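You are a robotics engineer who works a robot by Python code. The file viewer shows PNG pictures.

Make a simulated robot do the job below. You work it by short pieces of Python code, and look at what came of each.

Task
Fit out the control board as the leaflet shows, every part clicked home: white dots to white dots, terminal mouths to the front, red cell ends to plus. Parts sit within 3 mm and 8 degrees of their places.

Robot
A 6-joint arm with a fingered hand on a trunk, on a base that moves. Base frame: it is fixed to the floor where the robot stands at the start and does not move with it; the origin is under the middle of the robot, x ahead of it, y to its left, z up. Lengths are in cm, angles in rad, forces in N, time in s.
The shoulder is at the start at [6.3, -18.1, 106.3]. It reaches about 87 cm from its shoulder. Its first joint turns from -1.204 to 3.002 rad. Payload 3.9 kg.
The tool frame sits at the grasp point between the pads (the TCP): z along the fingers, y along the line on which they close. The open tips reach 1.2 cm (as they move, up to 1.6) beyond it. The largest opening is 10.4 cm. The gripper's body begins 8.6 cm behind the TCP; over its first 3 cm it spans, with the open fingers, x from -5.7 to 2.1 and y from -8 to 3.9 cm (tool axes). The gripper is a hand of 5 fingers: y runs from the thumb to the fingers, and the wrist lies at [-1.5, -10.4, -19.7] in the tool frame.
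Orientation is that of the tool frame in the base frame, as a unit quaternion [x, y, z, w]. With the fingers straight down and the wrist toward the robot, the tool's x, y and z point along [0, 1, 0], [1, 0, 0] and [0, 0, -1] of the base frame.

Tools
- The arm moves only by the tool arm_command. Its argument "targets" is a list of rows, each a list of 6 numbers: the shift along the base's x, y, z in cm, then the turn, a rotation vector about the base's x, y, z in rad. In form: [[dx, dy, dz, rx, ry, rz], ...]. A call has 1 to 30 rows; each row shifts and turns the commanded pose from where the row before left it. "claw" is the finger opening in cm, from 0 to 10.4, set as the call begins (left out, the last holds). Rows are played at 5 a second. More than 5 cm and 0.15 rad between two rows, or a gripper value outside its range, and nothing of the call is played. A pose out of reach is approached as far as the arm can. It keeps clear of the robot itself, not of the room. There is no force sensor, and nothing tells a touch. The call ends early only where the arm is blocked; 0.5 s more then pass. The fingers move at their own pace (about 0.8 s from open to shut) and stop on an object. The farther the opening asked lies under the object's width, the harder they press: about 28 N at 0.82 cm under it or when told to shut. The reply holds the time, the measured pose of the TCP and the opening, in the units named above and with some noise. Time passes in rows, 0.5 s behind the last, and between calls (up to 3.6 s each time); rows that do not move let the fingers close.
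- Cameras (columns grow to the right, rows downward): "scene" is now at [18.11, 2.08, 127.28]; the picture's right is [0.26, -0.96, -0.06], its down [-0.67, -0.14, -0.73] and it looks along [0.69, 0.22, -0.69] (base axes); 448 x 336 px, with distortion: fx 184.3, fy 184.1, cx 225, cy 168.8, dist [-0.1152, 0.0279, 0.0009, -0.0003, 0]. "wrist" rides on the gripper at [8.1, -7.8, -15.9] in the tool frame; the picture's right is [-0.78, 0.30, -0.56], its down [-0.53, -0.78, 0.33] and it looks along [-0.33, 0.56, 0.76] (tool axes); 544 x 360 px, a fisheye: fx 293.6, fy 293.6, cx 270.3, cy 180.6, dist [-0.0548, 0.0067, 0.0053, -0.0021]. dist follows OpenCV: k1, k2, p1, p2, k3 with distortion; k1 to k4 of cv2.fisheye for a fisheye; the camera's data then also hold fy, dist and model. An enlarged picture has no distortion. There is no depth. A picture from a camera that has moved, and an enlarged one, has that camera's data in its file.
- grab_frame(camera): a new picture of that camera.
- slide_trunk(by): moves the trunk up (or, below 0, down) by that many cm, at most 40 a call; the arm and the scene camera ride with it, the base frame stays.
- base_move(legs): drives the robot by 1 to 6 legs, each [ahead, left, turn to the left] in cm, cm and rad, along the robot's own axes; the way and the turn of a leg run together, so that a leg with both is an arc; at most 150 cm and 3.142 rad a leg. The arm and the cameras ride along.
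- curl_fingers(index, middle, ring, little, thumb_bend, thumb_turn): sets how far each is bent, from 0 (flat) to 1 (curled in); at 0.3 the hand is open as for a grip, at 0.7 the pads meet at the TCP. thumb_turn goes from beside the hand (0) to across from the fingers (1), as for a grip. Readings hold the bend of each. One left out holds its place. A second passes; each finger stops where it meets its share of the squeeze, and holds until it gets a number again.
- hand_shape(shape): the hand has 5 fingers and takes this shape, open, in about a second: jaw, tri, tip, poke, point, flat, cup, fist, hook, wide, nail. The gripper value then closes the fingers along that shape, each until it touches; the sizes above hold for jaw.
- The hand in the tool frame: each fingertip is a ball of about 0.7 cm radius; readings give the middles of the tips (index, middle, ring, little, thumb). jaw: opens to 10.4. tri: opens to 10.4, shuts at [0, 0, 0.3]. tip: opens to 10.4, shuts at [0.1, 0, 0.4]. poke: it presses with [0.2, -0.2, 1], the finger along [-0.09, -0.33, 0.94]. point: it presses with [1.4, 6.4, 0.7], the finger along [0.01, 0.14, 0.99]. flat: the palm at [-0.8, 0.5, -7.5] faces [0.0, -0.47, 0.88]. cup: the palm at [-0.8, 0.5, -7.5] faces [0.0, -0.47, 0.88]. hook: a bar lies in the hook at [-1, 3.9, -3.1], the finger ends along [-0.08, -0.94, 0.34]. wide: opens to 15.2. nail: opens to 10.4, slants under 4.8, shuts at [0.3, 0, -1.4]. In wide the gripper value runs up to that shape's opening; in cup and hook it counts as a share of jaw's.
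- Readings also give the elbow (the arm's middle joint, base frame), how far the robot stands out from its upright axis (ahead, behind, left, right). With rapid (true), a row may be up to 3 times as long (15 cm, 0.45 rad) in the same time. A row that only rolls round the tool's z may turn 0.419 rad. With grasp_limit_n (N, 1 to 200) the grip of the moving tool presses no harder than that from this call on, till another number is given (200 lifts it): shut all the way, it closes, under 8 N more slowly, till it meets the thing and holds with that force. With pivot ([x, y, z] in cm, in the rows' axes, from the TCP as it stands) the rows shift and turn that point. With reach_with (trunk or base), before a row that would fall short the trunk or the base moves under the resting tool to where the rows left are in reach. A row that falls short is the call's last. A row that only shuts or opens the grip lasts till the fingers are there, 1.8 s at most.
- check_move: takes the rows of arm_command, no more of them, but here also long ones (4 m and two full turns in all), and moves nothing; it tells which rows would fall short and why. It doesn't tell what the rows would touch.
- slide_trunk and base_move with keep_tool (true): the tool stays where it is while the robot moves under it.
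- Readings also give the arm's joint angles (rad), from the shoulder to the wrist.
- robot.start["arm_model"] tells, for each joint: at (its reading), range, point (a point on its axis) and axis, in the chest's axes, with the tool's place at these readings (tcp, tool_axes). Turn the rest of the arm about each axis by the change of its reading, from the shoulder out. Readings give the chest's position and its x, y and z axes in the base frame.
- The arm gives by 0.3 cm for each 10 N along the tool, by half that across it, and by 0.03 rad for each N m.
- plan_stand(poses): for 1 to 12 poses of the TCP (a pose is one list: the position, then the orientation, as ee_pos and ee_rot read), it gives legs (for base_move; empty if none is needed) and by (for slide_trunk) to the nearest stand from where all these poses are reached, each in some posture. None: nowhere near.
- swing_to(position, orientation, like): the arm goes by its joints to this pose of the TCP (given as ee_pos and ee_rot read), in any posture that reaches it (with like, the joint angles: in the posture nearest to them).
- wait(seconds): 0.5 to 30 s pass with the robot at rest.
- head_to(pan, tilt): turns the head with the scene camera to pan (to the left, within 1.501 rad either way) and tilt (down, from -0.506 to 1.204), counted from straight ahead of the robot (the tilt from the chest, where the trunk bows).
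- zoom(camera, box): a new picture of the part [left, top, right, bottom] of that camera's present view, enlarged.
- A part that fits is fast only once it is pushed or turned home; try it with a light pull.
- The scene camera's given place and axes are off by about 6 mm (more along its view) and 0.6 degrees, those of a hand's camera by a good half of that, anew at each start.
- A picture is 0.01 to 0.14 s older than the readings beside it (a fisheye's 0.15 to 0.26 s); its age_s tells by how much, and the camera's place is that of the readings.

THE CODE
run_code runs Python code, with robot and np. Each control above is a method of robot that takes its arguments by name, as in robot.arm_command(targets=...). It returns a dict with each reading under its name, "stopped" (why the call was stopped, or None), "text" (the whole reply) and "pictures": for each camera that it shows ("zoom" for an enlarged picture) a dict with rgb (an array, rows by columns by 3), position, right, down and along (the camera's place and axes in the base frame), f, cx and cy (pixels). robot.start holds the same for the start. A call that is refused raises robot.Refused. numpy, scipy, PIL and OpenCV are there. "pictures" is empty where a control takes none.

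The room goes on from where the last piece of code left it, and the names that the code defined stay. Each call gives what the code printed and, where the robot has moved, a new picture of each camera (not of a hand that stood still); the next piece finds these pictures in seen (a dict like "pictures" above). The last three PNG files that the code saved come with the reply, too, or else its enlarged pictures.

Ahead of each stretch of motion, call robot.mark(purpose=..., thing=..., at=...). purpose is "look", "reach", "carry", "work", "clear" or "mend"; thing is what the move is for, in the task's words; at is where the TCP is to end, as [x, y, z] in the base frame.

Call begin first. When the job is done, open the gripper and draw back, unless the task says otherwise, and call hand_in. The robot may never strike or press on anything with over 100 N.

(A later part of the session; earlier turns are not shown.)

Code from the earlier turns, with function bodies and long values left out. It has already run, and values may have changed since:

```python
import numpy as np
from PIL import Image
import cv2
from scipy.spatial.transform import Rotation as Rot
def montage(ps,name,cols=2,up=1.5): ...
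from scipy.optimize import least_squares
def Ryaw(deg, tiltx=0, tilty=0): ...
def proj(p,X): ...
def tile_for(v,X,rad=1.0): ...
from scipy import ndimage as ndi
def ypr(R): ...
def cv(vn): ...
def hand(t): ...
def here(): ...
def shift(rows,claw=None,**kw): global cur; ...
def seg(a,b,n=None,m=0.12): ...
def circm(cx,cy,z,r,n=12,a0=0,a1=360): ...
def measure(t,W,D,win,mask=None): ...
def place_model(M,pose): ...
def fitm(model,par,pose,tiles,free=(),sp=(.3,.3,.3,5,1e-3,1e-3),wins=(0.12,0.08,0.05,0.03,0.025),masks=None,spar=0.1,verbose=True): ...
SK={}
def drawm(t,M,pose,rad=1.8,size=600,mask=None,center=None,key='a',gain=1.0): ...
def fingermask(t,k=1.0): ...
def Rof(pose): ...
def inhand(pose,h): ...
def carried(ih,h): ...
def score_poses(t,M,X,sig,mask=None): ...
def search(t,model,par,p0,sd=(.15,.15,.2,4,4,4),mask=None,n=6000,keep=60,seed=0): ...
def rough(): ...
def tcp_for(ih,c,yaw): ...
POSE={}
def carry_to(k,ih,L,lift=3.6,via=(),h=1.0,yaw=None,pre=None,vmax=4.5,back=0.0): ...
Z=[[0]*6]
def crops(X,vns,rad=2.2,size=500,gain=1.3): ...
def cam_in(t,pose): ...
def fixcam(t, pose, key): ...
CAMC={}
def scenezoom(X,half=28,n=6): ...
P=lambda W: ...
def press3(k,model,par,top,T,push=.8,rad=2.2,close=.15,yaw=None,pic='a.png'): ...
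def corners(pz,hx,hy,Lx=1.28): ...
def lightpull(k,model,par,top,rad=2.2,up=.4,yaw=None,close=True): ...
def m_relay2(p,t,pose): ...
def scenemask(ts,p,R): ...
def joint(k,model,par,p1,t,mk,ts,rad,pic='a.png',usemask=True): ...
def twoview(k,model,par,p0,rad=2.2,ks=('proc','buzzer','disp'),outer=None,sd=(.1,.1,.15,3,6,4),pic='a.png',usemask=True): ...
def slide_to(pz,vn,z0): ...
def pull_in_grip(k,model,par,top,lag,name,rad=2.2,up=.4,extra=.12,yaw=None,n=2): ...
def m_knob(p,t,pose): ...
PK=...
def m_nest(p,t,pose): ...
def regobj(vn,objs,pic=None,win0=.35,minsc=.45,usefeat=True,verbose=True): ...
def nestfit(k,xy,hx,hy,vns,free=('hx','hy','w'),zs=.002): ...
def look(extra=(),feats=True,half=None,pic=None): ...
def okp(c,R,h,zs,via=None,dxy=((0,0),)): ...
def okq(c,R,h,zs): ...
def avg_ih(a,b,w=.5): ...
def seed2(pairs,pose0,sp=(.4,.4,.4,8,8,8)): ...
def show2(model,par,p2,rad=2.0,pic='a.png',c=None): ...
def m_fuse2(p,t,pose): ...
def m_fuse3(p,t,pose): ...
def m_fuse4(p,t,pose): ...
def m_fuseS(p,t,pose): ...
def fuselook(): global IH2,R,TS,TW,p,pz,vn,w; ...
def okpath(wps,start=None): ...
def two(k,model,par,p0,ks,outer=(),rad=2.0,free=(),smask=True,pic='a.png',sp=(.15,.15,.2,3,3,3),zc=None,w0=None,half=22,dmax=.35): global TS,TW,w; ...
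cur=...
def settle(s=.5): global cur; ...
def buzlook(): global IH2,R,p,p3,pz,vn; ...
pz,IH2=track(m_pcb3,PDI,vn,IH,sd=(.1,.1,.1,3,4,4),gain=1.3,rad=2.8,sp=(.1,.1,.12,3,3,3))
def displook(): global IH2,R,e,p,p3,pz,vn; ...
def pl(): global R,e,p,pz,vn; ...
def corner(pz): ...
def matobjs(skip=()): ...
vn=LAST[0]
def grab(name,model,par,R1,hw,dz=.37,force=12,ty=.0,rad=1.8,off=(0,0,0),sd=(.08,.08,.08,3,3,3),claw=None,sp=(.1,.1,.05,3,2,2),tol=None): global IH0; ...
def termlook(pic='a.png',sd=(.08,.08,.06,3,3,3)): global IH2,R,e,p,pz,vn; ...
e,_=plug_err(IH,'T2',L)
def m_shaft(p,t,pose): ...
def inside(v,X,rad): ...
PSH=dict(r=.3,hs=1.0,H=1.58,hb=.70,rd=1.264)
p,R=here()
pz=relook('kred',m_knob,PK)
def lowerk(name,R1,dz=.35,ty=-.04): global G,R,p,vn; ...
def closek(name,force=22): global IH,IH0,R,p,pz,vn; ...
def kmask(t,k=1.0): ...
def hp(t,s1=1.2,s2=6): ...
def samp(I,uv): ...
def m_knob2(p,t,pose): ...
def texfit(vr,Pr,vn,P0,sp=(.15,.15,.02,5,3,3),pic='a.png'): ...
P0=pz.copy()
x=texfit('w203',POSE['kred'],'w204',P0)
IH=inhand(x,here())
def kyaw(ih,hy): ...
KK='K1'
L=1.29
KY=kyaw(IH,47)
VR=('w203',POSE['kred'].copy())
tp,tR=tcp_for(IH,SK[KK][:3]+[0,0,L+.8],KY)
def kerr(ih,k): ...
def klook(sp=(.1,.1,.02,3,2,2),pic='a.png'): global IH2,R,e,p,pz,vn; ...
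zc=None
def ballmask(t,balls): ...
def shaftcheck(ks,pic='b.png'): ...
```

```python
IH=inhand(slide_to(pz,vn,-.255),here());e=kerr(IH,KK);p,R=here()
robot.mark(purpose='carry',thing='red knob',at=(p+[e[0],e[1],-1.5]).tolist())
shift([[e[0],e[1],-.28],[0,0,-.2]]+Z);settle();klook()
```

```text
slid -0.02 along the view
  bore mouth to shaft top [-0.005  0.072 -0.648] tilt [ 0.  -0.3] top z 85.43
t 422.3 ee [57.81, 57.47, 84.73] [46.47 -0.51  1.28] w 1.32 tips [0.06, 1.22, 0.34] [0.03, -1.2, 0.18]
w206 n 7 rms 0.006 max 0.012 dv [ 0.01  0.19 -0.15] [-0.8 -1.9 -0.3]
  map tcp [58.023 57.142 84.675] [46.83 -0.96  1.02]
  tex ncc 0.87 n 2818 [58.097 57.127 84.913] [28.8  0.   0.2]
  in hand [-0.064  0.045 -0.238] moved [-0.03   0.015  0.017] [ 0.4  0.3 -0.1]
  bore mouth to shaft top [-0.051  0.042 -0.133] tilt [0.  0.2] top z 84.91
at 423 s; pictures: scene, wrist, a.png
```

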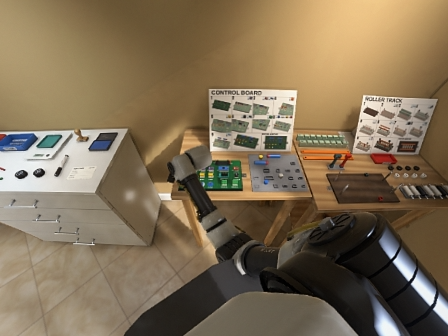

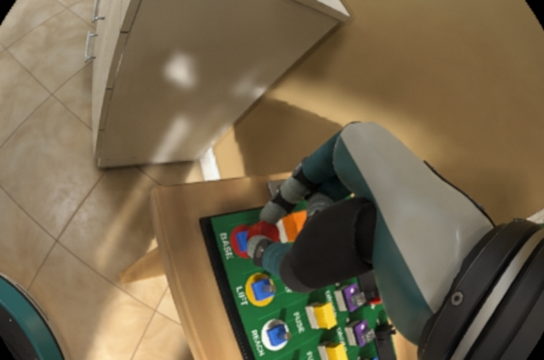

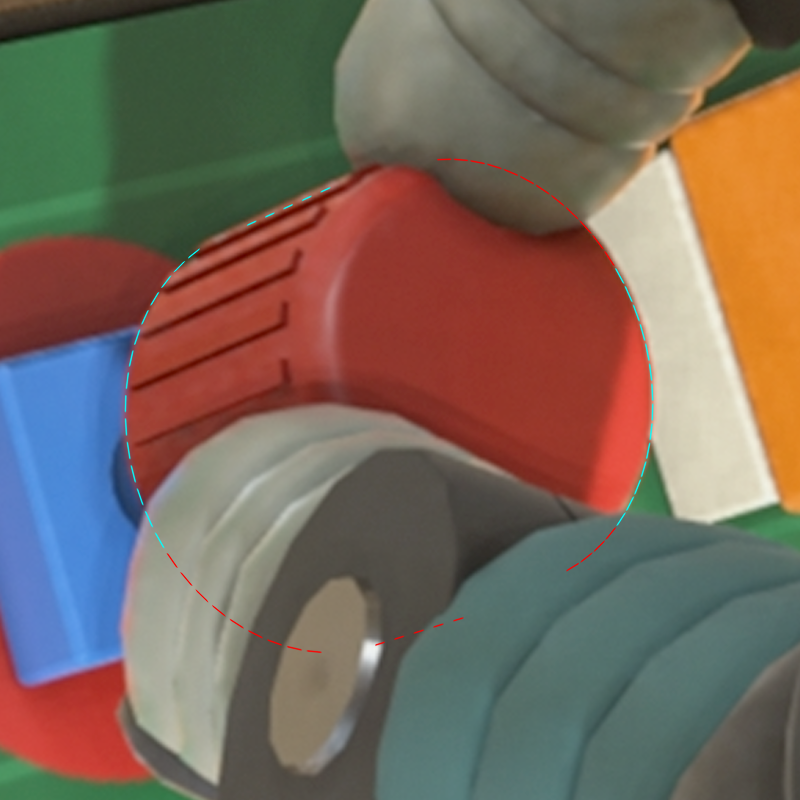

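```python
IH=inhand(slide_to(pz,vn,-.255),here());e=kerr(IH,KK);p,R=here()
robot.mark(purpose='carry',thing='red knob',at=(p+[e[0],e[1],-1.0]).tolist())
shift([[e[0],e[1],0],[0,0,-.15],[0,0,-.15],[0,0,-.15],[0,0,-.15]]+Z);zc=p[2]-.6;settle();klook()
```

```text
slid -0.02 along the view
  bore mouth to shaft top [-0.039  0.042 -0.15 ] tilt [0.  0.2] top z 84.93
t 424.1 ee [57.75, 57.81, 84.55] [46.58 -0.76  1.3 ] w 1.13 tips [0.24, 0.54, 0.24] [0.43, -0.66, 0.06]
w207 n 8 rms 0.007 max 0.013 dv [ 0.01  0.14 -0.04] [ 0.  -4.4 -2.1]
  map tcp [57.897 57.426 84.53 ] [46.86 -0.98  1.28]
lag 0.46
code321:25: RuntimeWarning: Mean of empty slice.
  Ir,In=hp(tr,s1,s1*4),hp(t,s1,s1*4);ref=samp(Ir,proj(tr,W(Pr)));ref=(ref-ref.mean())/ref.std()
numpy/_core/_methods.py:144: RuntimeWarning: invalid value encountered in divide
  ret = ret.dtype.type(ret / rcount)
numpy/_core/_methods.py:222: RuntimeWarning: Degrees of freedom <= 0 for slice
  ret = _var(a, axis=axis, dtype=dtype, out=out, ddof=ddof,
numpy/_core/_methods.py:180: RuntimeWarning: invalid value encountered in divide
  arrmean = um.true_divide(arrmean, div, out=arrmean,
numpy/_core/_methods.py:214: RuntimeWarning: invalid value encountered in divide
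  ret = ret.dtype.type(ret / rcount)
code321:28: RuntimeWarning: Mean of empty slice.
  v=samp(In,proj(t,W(x)));v=(v-v.mean())/v.std();e=(((proj(t,place_model(Mr,x)[0])-m[0])*m[1]).sum(1)-br)*wt/.7
Traceback (most recent call last):
  File "code325", line 3, in <module>
    shift([[e[0],e[1],0],[0,0,-.15],[0,0,-.15],[0,0,-.15],[0,0,-.15]]+Z);zc=p[2]-.6;settle();klook()
                                                                                             ~~~~~^^
  File "code322", line 14, in klook
    pz=texfit(VR[0],VR[1],vn,carried(IH,here()),sp,pic);IH2=inhand(pz,here())
  File "code321", line 30, in texfit
    x=least_squares(res,x,x_scale=[.02,.02,.02,1,1,1],diff_step=None,max_nfev=25).x
      ~~~~~~~~~~~~~^^^^^^^^^^^^^^^^^^^^^^^^^^^^^^^^^^^^^^^^^^^^^^^^^^^^^^^^^^^^^^
  File "code321", line 29, in res
    return np.r_[(v-ref)*np.sqrt(150/len(Q)),np.sign(e)*np.sqrt(np.log1p(e**2)),(x-P0)/sp]
                                 ~~~^~~~~~~
ZeroDivisionError: division by zero
at 425 s; pictures: scene, wrist, 5164_zoom.png, 5165_zoom.png, 5166_zoom.png
```

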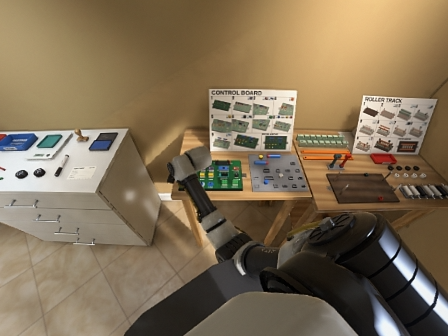

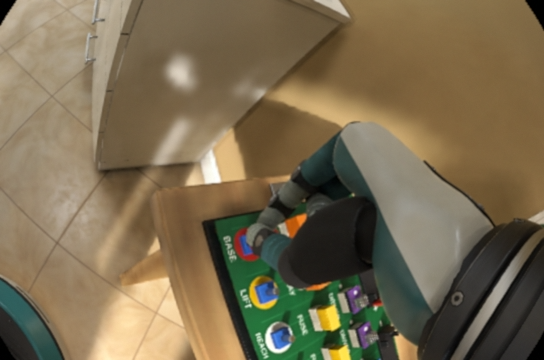

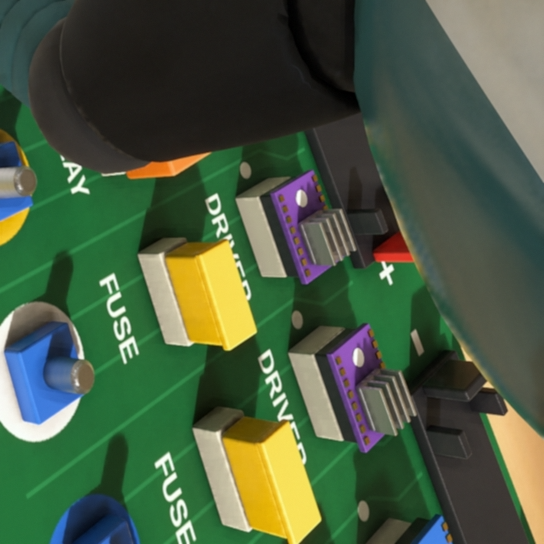

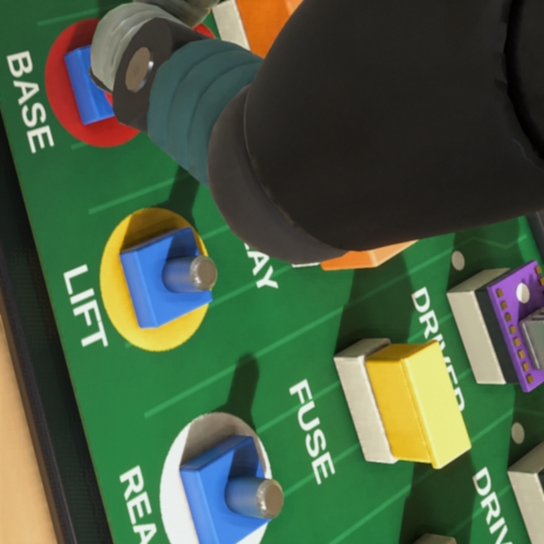

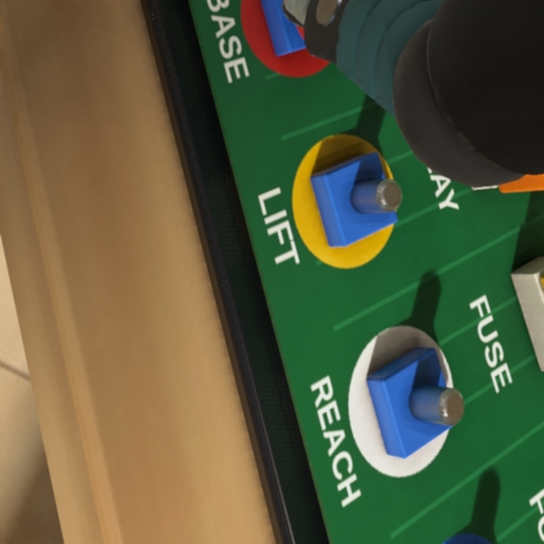

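```python
X=SK['K1'][:3]
t=tile_for(cv(vn),X,2.2)
a=drawm(t,m_shaft(PSH,t,SK['K1']),SK['K1'],3.0,900,gain=1.3,center=X)
z=scenezoom(X,20,6)
b=cv2.resize(np.clip(z['rgb'],0,255).astype(np.uint8),(1200,900),interpolation=cv2.INTER_CUBIC)
Image.fromarray(a).save('a.png');Image.fromarray(b).save('b.png');print(cur['text'])
```

```text
time_s: 424.6
ee_pos: [57.75, 57.8, 84.55]
ee_rot: [0.371, 0.929, 0.015, 0.001]
width: 1.1
shape: tip
bend: [0.71, 1.0, 1.0, 1.0, 0.67, 1.0]
fingertips: [[0.24, 0.54, 0.24], [-0.78, -0.15, -5.88], [-2.53, -0.4, -6.62], [-3.72, -0.48, -7.15], [0.52, -0.56, 0.0]]
joint angles: [0.361, -0.089, 0.0, 1.62, 0.08, -1.307, -0.241]
elbow: [23.11, 37.96, 96.39]
trunk travel left (down, up): [-36.9, 8.8]
robot x, y, heading: [2.35, 42.24, 0.562]
stands out: [59.6, 30.0, 28.4, 28.4]
chest position: [0.09, 41.29, 126.62]
chest axes: [[0.846, 0.5327, -0.0222], [-0.5328, 0.8463, 0.0008], [0.0193, 0.0111, 0.9998]]
head pan, tilt: [-0.599, 0.848]
at 425 s; pictures: a.png, b.png
```

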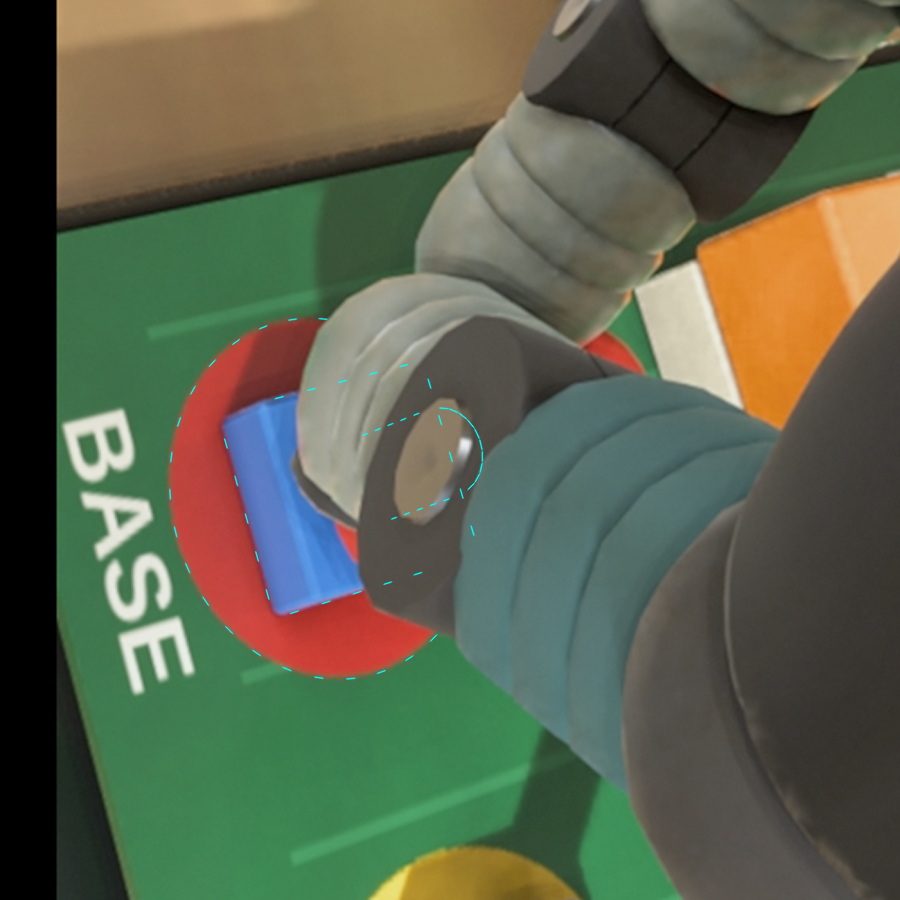

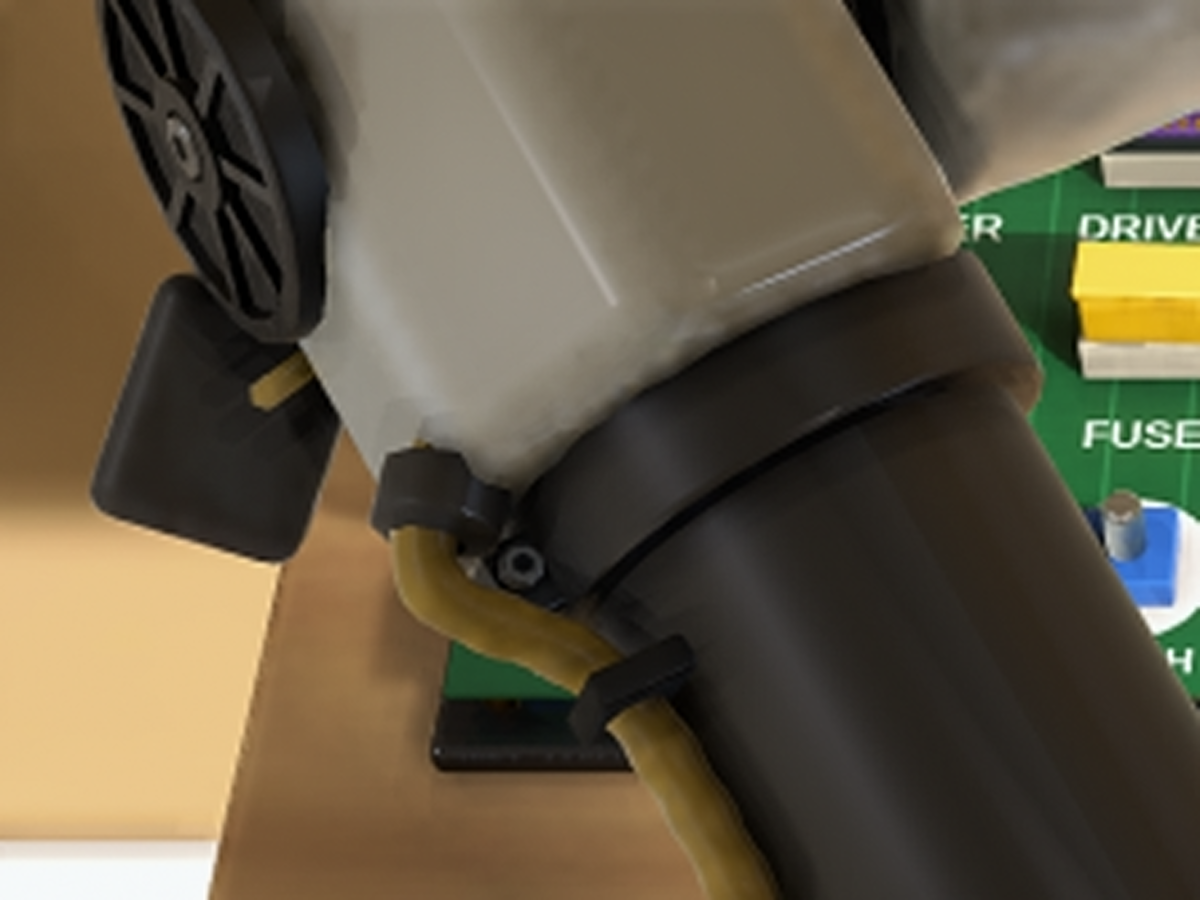

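```python
ims=[]
for zt in (83.8,84.0,84.2,84.4):
    P=np.r_[SK['K1'][:2],zt,0,0,0];CAMC.clear()
    im=drawm(t,m_knob2(PK,t,P),P,1.8,700,gain=1.3,center=X);cv2.putText(im,str(zt),(5,25),0,.8,(255,255,0),2);ims.append(im)
montage(ims,'a.png',2,1)
```

```text
at 425 s; pictures: a.png
```

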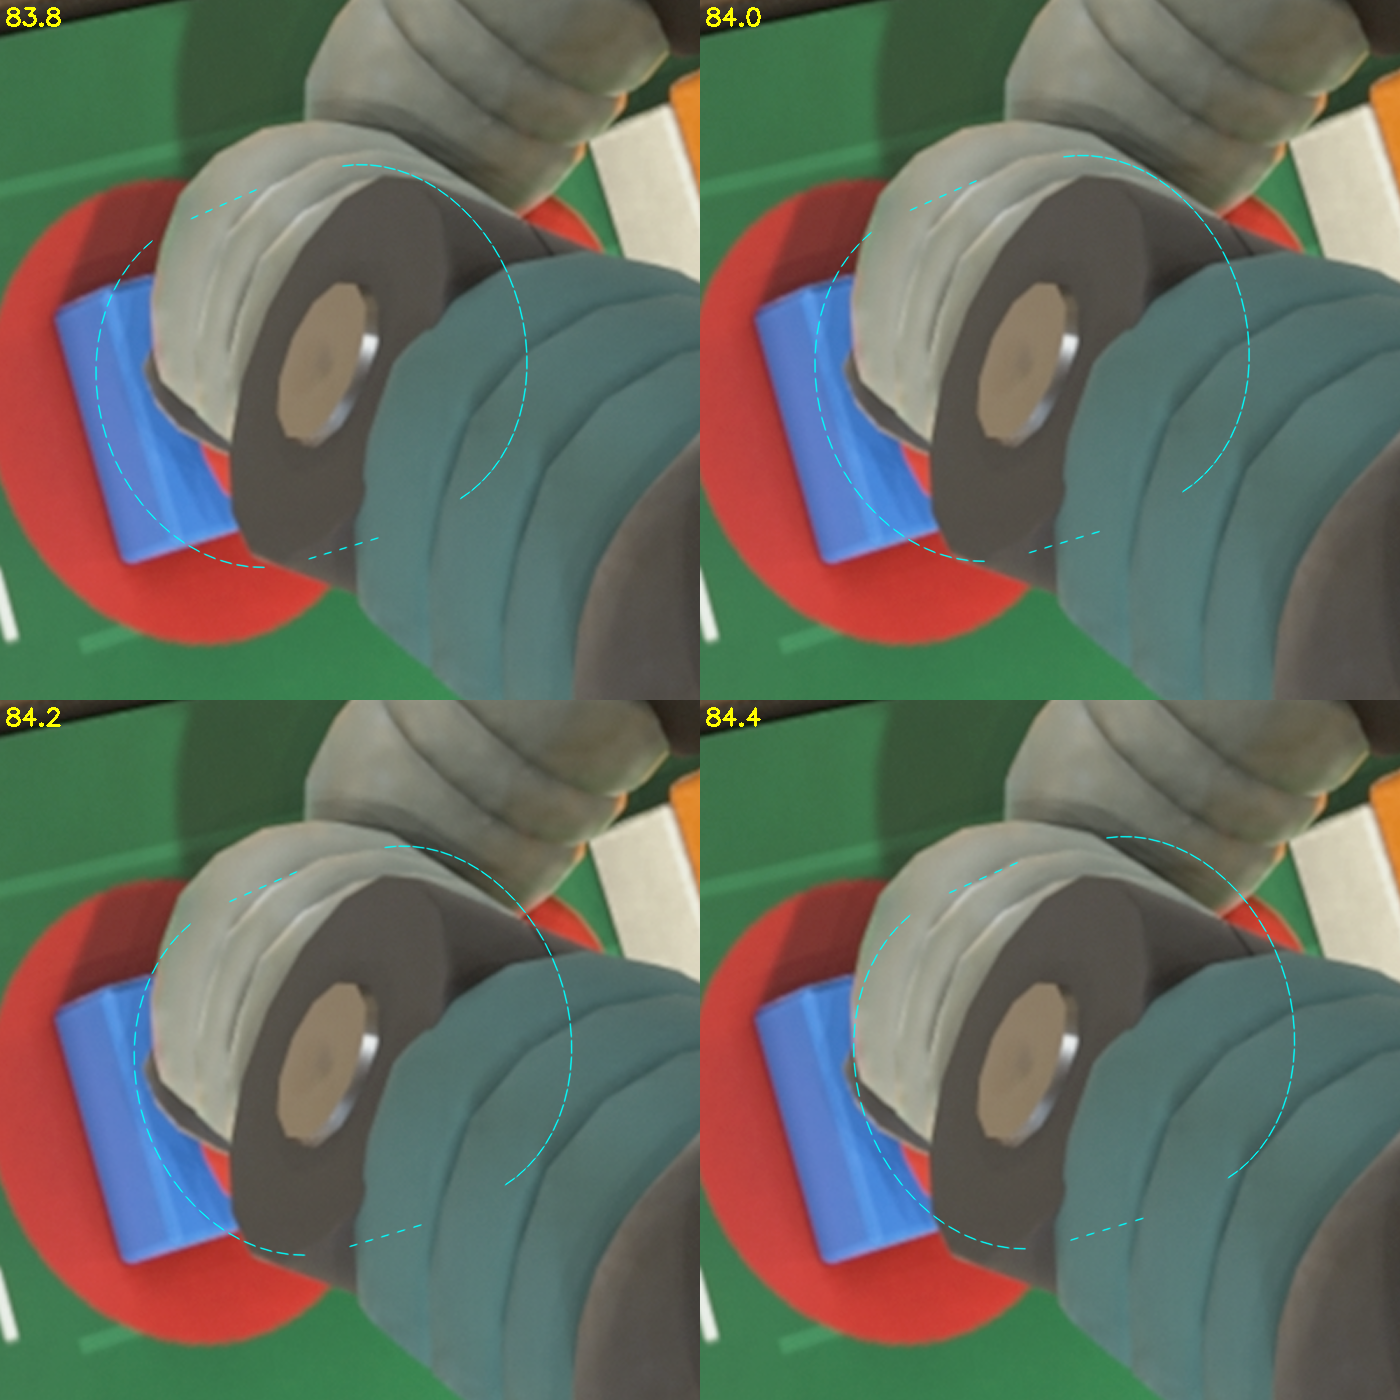

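```python
p,R=here()
robot.mark(purpose='mend',thing='red knob',at=(p+[.08,-.24,-.3]).tolist())
shift([[0,0,.15],[0,0,0],[0,0,0]],claw=2.6,grasp_limit_n=12);settle()
vn,p,R=look([SK['K1'][:3]+[0,0,.5]]);t=tile_for(cv(vn),X,2.0)
P=np.r_[SK['K1'][:2],84.3,0,0,0];CAMC.clear()
Image.fromarray(drawm(t,m_knob2(PK,t,P),P,2.2,900,gain=1.3,center=X)).save('a.png')
```

```text
t 425.7 ee [57.8, 57.64, 84.29] [46.57 -0.47  1.17] w 2.46 tips [0.02, 2.09, 0.52] [0.03, -2.31, 0.3]
w208 n 7 rms 0.003 max 0.007 dv [0.02 0.23 0.01] [ 0.  -1.2 -0.3]
  map tcp [58.015 57.163 84.252] [46.82 -0.98  1.01]
at 426 s; pictures: scene, wrist, a.png
```

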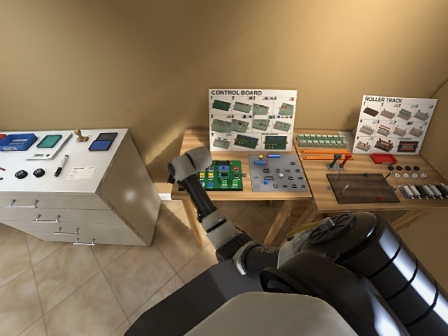

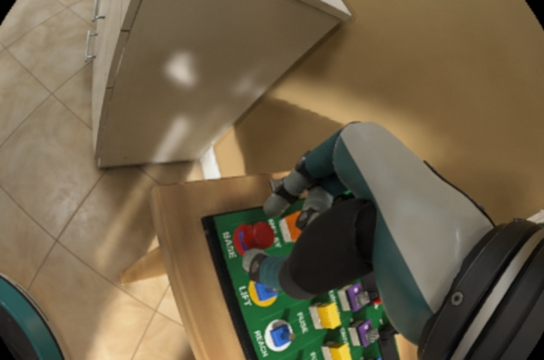

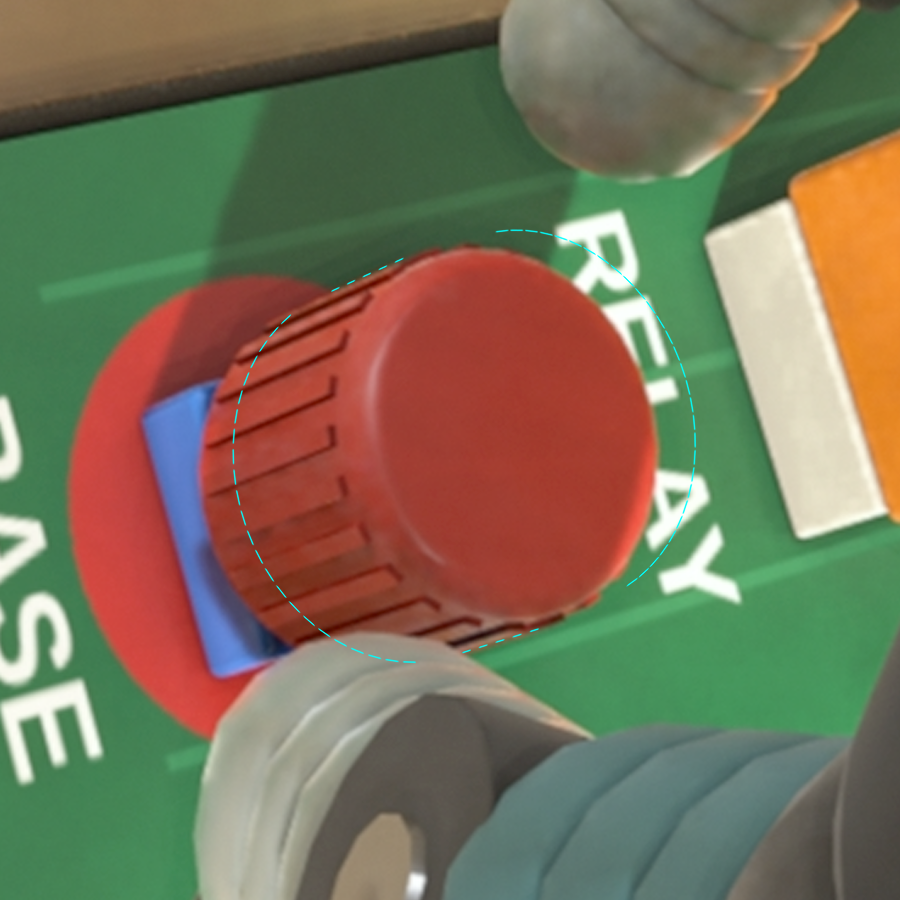

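```python
def kseat(k,z0=84.0,pic='a.png',mask=True,v=None):
    v=v or vn;P=np.r_[SK[k][:2],z0,0,0,0];t=tile_for(cv(v),P[:3]-[0,0,.6],1.8);mk=kmask(t) if mask else None;CAMC.clear()
    zs=np.arange(-.5,.5,.02);X=np.array([P+[0,0,s,0,0,0] for s in zs]);sc=score_poses(t,m_knob2(PK,t,P),X,1.0,mk);P=X[sc.argmax()]
    q,_=fitm(m_knob2,PK,P,[t],sp=(.004,.004,.2,1e-3,1,1),wins=(.05,.035,.03),masks=[mk]);print('  %s knob top %.3f bottom above base %.3f score %.2f'%(k,q[2],q[2]-PK['h']-82.49,sc.max()))
    if pic:Image.fromarray(drawm(t,m_knob2(PK,t,q),q,2.0,800,gain=1.3,mask=mk,center=q[:3]-[0,0,.6])).save(pic)
    return q
q=kseat('K1')
```

```text
pose [58.041 57.17  83.969] [-0.  -1.6  0.2] sd [0.004 0.003 0.009] [0.  0.3 0.5] {} used 58/64 inl 0.81
  K1 knob top 83.969 bottom above base 0.189 score 0.98
at 426 s; pictures: a.png
```

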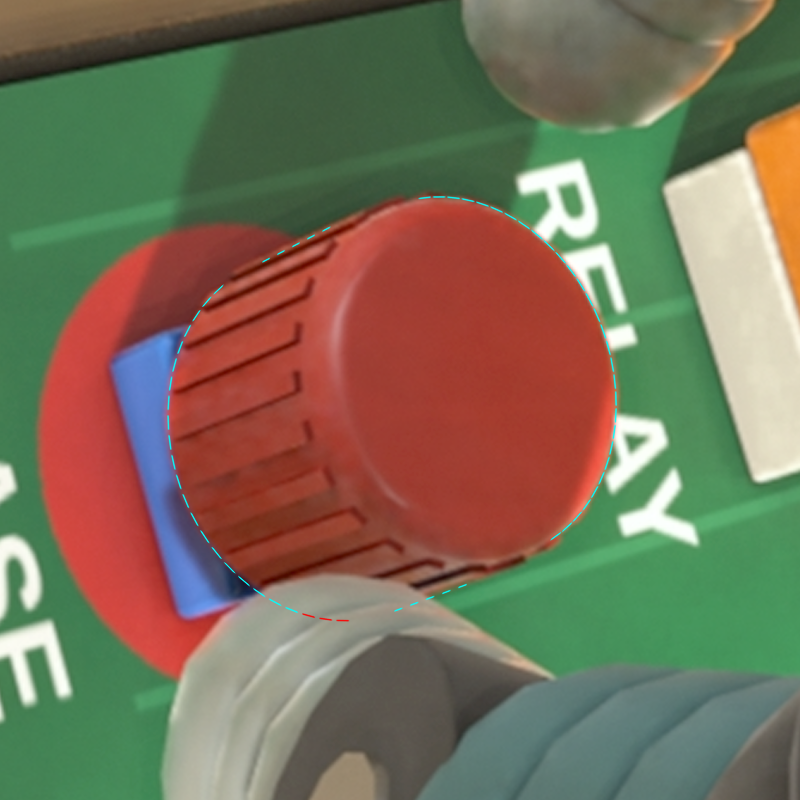

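```python
p,R=here();G=q[:3]-R@[.12,-.02,-.29];print(G,G-p)
robot.mark(purpose='mend',thing='red knob',at=G.tolist())
d=G-p
shift([[d[0],d[1],d[2]*.5],[0,0,d[2]*.5]]+Z);settle()
vn,p,R=look([q[:3]]);q=kseat('K1',pic=None);print('in tool',(R.T@(q[:3]-p)).round(3));VR=(vn,q.copy());IH=inhand(q,here());zc=p[2];pc=p.copy()
shift(Z,claw=0,grasp_limit_n=20);settle();klook(sp=(.03,.03,.1,5,3,3));print('hand moved in tool',(R.T@(p-pc)).round(3))
```

```text
[58.14726058 57.10757544 83.67950592] [ 0.13253882 -0.05531025 -0.5729781 ]
t 426.8 ee [57.9, 57.47, 83.8] [46.57 -0.47  1.17] w 2.71 tips [0.02, 1.95, 0.42] [0.02, -2.24, 0.33]
w209 n 8 rms 0.005 max 0.012 dv [ 0.06  0.12 -0.02] [-0.4 -1.8 -0.3]
  map tcp [58.104 57.08  83.701] [46.85 -0.95  0.99]
pose [58.04  57.169 83.956] [ 0.  -0.2  0.2] sd [0.004 0.003 0.009] [0.  0.2 0.5] {} used 62/64 inl 0.82
  K1 knob top 83.956 bottom above base 0.175 score 1.09
in tool [ 0.107  0.028 -0.254]
t 428.4 ee [57.89, 57.45, 83.82] [46.57 -0.47  1.17] w 1.4 tips [0.25, 1.29, 0.38] [0.05, -1.31, 0.33]
w210 n 9 rms 0.007 max 0.019 dv [ 0.07  0.11 -0.02] [-0.7 -2.6 -0.3]
  map tcp [58.04  57.094 83.726] [46.86 -0.88  0.99]
lag 0.03
  tex ncc 0.87 n 2999 [58.015 57.153 84.01 ] [0.9 0.3 1. ]
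  in hand [ 0.059  0.033 -0.283] moved [-0.048  0.005 -0.029] [ 0.1  0.9 -0.9]
  bore mouth to shaft top [0.049 0.008 0.77 ] tilt [0.3 1. ] top z 84.01
hand moved in tool [ 0.056 -0.033 -0.026]
at 429 s; pictures: scene, wrist, a.png
```

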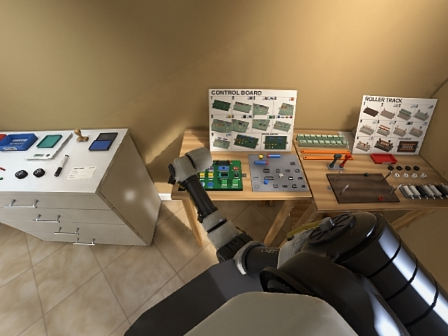

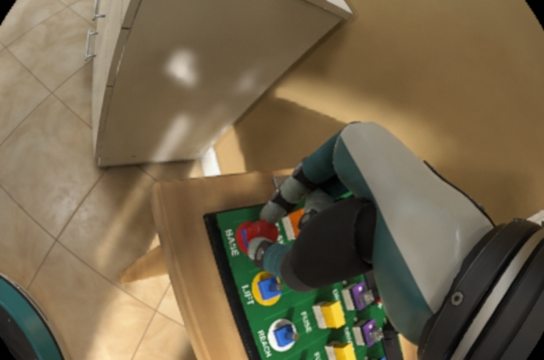

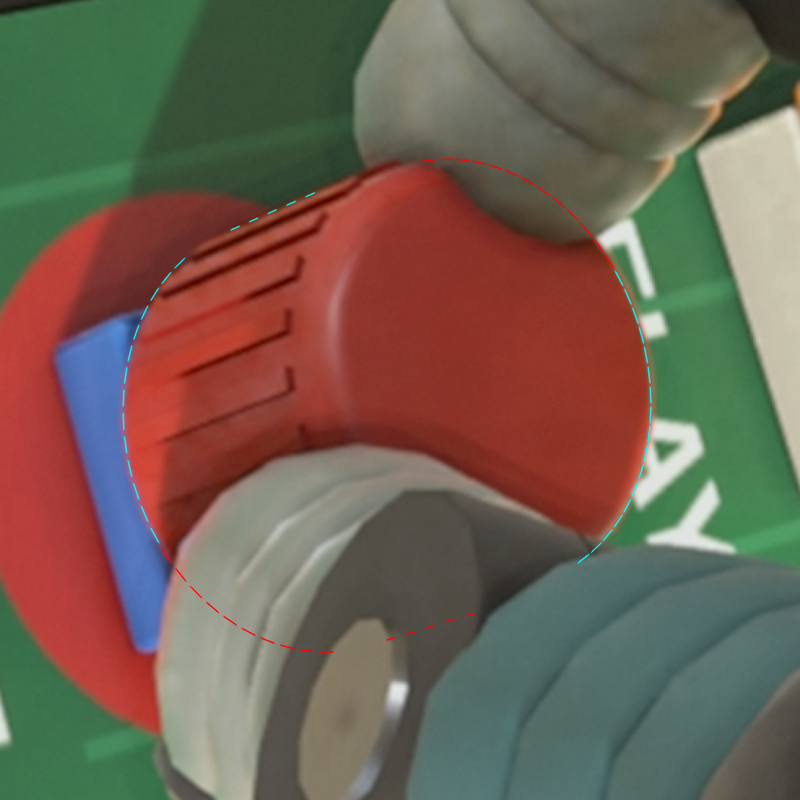

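```python
d=R@[-.11,0,0]
robot.mark(purpose='work',thing='red knob',at=(p+d+[0,0,-.15]).tolist())
shift([[d[0],d[1],-.15],[0,0,-.2],[0,0,-.2],[0,0,-.2]]+Z);zc-=.75;pc=pc+d;settle()
vn,p,R=look([q[:3]]);print('lag %.2f'%(p[2]-zc),'hand off in tool',(R.T@(p-pc))[:2].round(3));q=kseat('K1',83.9);print('in tool',(R.T@(q[:3]-p)).round(3))
```

```text
t 430.1 ee [57.82, 57.46, 83.87] [46.58 -0.96  1.47] w 1.25 tips [0.13, 1.22, 0.28] [0.06, -1.25, 0.35]
w211 n 9 rms 0.004 max 0.007 dv [0.15 0.24 0.08] [ 0.4 -2.5 -1. ]
  map tcp [58.117 57.083 83.622] [46.82 -1.29  1.24]
lag 0.67 hand off in tool [0.102 0.009]
pose [58.041 57.168 83.942] [-0.  -1.1  0.1] sd [0.004 0.004 0.012] [0.  0.3 0.6] {} used 35/64 inl 0.77
  K1 knob top 83.942 bottom above base 0.162 score 0.69
in tool [ 0.114  0.02  -0.32 ]
at 431 s; pictures: scene, wrist, a.png
```

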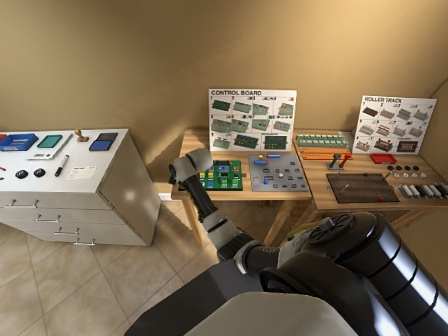

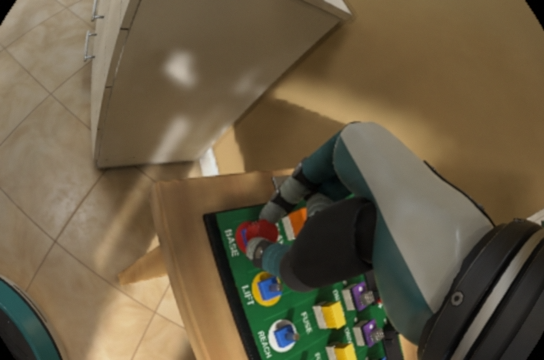

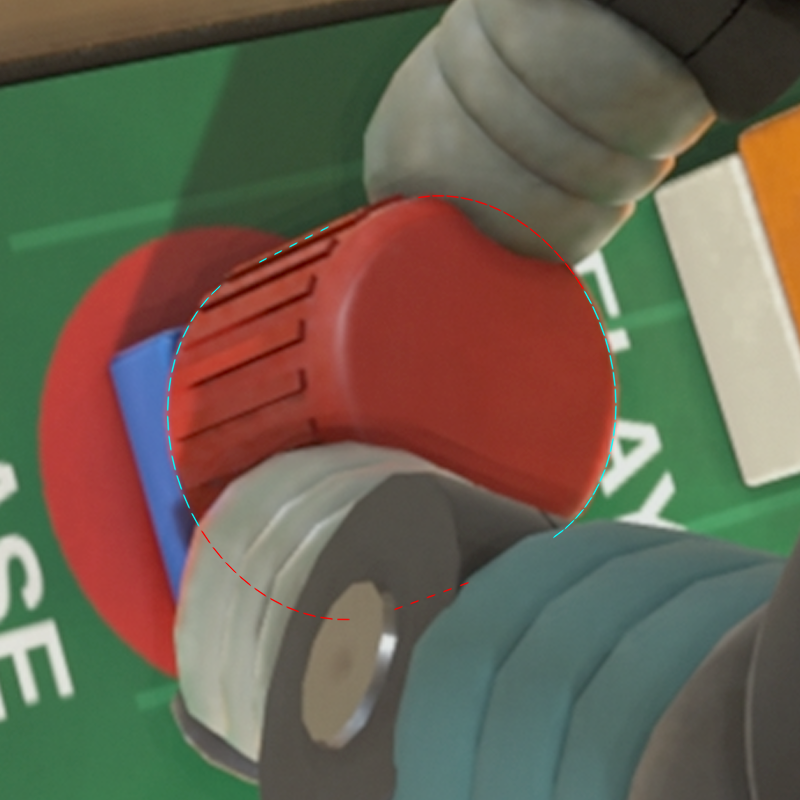

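```python
def kpull(k,lag,name,extra=.1,up=.45,n=2):
    global vn,p,R,q
    p0,R=here();robot.mark(purpose='work',thing=name,at=(p0+[0,0,up]).tolist())
    if extra: shift([[0,0,-extra],[0,0,0],[0,0,extra+lag*.4]]);lag*=.6
    shift([[0,0,lag*.5],[0,0,lag*.5-.05],[0,0,0],[0,0,up/2],[0,0,up/2+.05]]+Z*2,claw=0,grasp_limit_n=n)
    vn,p,R=look([SK[k][:3]+[0,0,.4]]);print('  hand rose %.2f'%(p[2]-p0[2]));q=kseat(k,84.1,'c.png');return q
kpull('K1',.67,'red knob')
```

```text
t 431.5 ee [57.83, 57.46, 83.9] [46.57 -0.51  1.28] w 1.25 tips [0.13, 1.22, 0.28] [0.06, -1.25, 0.35]
t 433.1 ee [57.82, 57.29, 84.17] [46.57 -0.28  1.  ] w 1.16 tips [-0.04, 1.39, 0.4] [0.09, -1.36, 0.31]
w212 n 9 rms 0.014 max 0.053 dv [0.05 0.17 0.04] [-0.4 -1.3 -1.2]
  map tcp [58.115 56.992 83.944] [46.82 -0.71  0.81]
  hand rose 0.32
pose [58.041 57.167 83.96 ] [-0.  -1.2  0.2] sd [0.004 0.004 0.011] [0.  0.3 0.6] {} used 35/64 inl 0.89
  K1 knob top 83.960 bottom above base 0.180 score 0.69
at 433 s; pictures: scene, wrist, c.png
```

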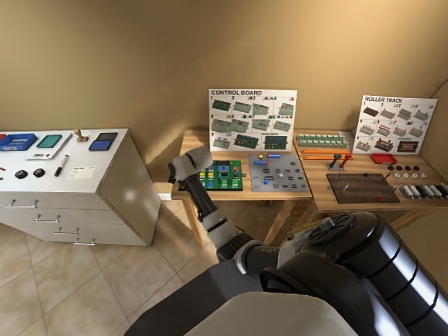

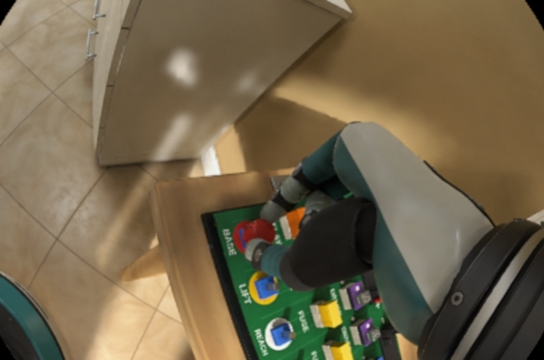

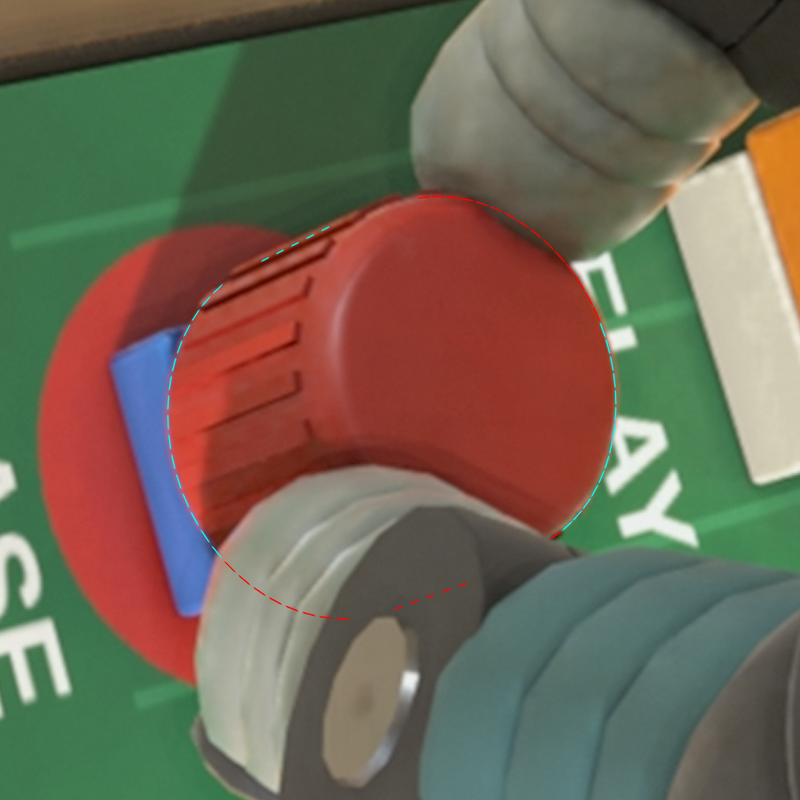

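```python
POSE['K1']=q.copy()
o=crops(np.array([68.7,21.6,82.3]),['w202','w203','w193','w195','w137','w113'],4.2,520)
montage(o,'a.png',3,1)
o=crops(np.array([73,14.7,82.3]),['w202','w203','w193','w195','w137','w113'],4.2,520)
montage(o,'b.png',3,1)
```

```text
at 433 s; pictures: a.png, b.png
```

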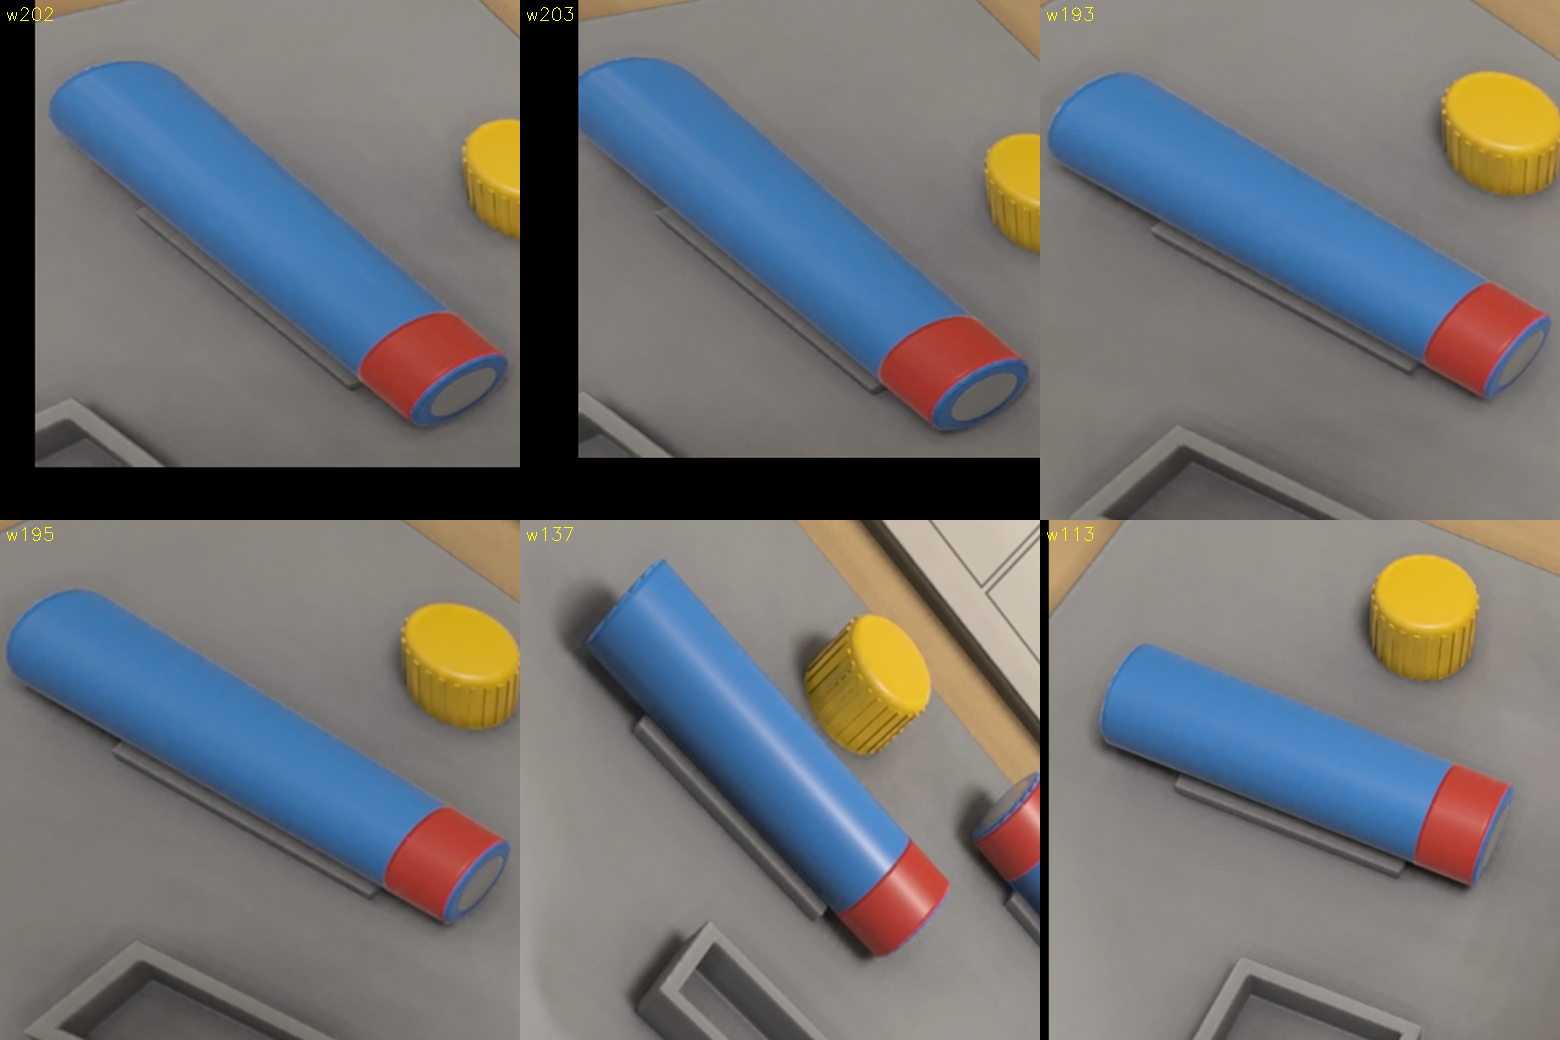

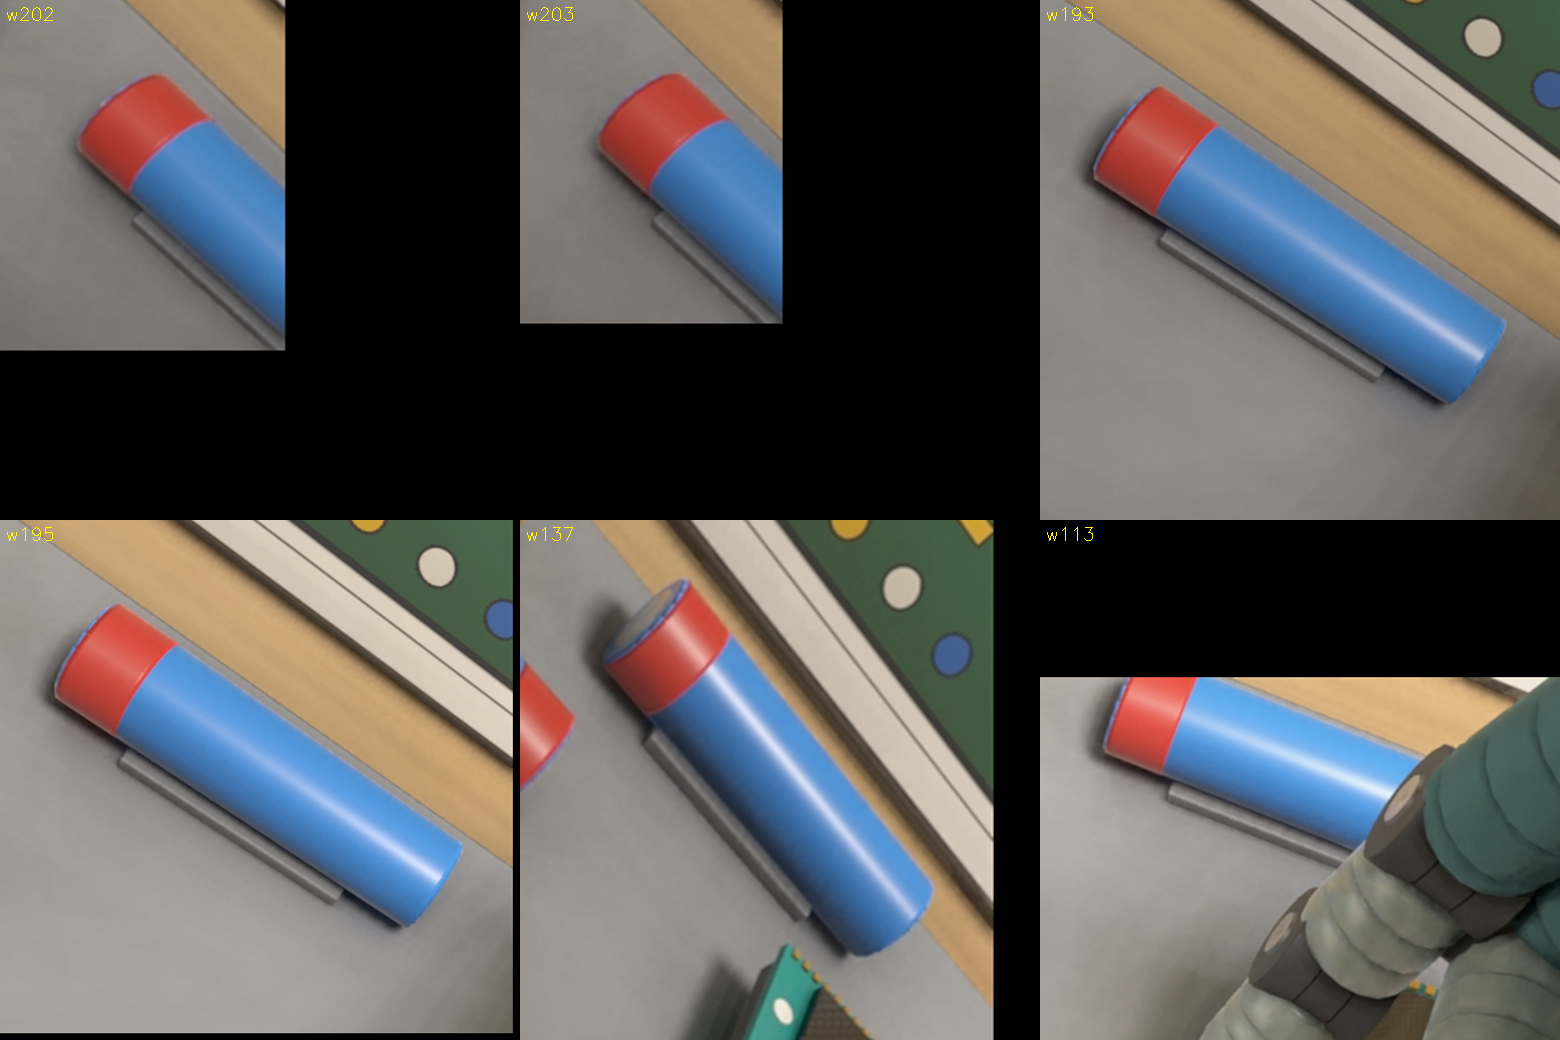

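```python
def arcy(y,r,a0,a1,n):
    return [np.r_[r*np.cos(a),y,r*np.sin(a),-np.sin(a),0,np.cos(a)] for a in np.linspace(a0,a1,n)]
def m_cell(p,t,pose):
    c=fixcam(t,pose,'cell');a=np.arctan2(c[2],c[0]);h=np.arccos(p['r']/np.hypot(c[0],c[2]));o=[];r=p['r']
    for s in(-1,1):
        b=a+s*h;o+=seg((r*np.cos(b),-p['yb'],r*np.sin(b)),(r*np.cos(b),p['hl'],r*np.sin(b)),14,.05)
    o+=arcy(-p['yb'],r+.01,a-h*.85,a+h*.85,10)
    for s in(-1,1):
        if s*c[1]>p['hl']+1.5: o+=arcy(s*(p['hl']-.02),r-.02,a+h*1.25,a+2*np.pi-h*1.25,10)
        elif s*c[1]<p['hl']-1.0: o+=arcy(s*(p['hl']-.03),r-.02,a-h*.8,a+h*.8,10)
    return o
PC=dict(r=.9,hl=3.25,yb=2.05)
ims=[]
for n,X,vs in (('cell1',np.r_[68.7,21.6,81.87,-2,0,0],['w193','w195','w137','w113','w202','w33']),('cell2',np.r_[73,14.7,81.87,178,0,0],['w193','w195','w137','w33'])):
    tl=[tile_for(cv(v),X[:3],3.6) for v in vs];CAMC.clear()
    X,sc=search(tl[0],m_cell,PC,X,(.3,.3,.01,4,.01,.01),n=4000);print(sc,X)
    X,par=fitm(m_cell,PC,X,tl,('r','hl','yb'),sp=(.2,.2,.2,3,1e-3,1e-3),wins=(.15,.1,.06,.04),masks=None,spar=.1);POSE[n]=X
    if n=='cell1':PC=par
    ims+=[drawm(t,m_cell(par,t,X),X,4.2,520,gain=1.2) for t in tl[:3]]
montage(ims,'a.png',3,1)
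```

```text
0.7759568031584045 [ 6.91467790e+01  2.14555151e+01  8.18760911e+01 -2.00569244e+00
  2.34619808e-03  1.04358755e-03]
pose [69.254 21.638 81.734] [-2.5  0.   0. ] sd [0.003 0.002 0.004] [0. 0. 0.] {'r': 0.885, 'hl': 3.238, 'yb': 2.205} used 327/328 inl 0.91
1.102844377550471 [ 7.33792182e+01  1.45813345e+01  8.18590725e+01  1.77461690e+02
 -4.83546205e-04  3.65923311e-03]
pose [73.425 14.592 81.776] [177.6  -0.    0. ] sd [0.005 0.002 0.005] [0.1 0.  0. ] {'r': 0.88, 'hl': 3.236, 'yb': 2.213} used 221/222 inl 0.90
at 433 s; pictures: a.png
```

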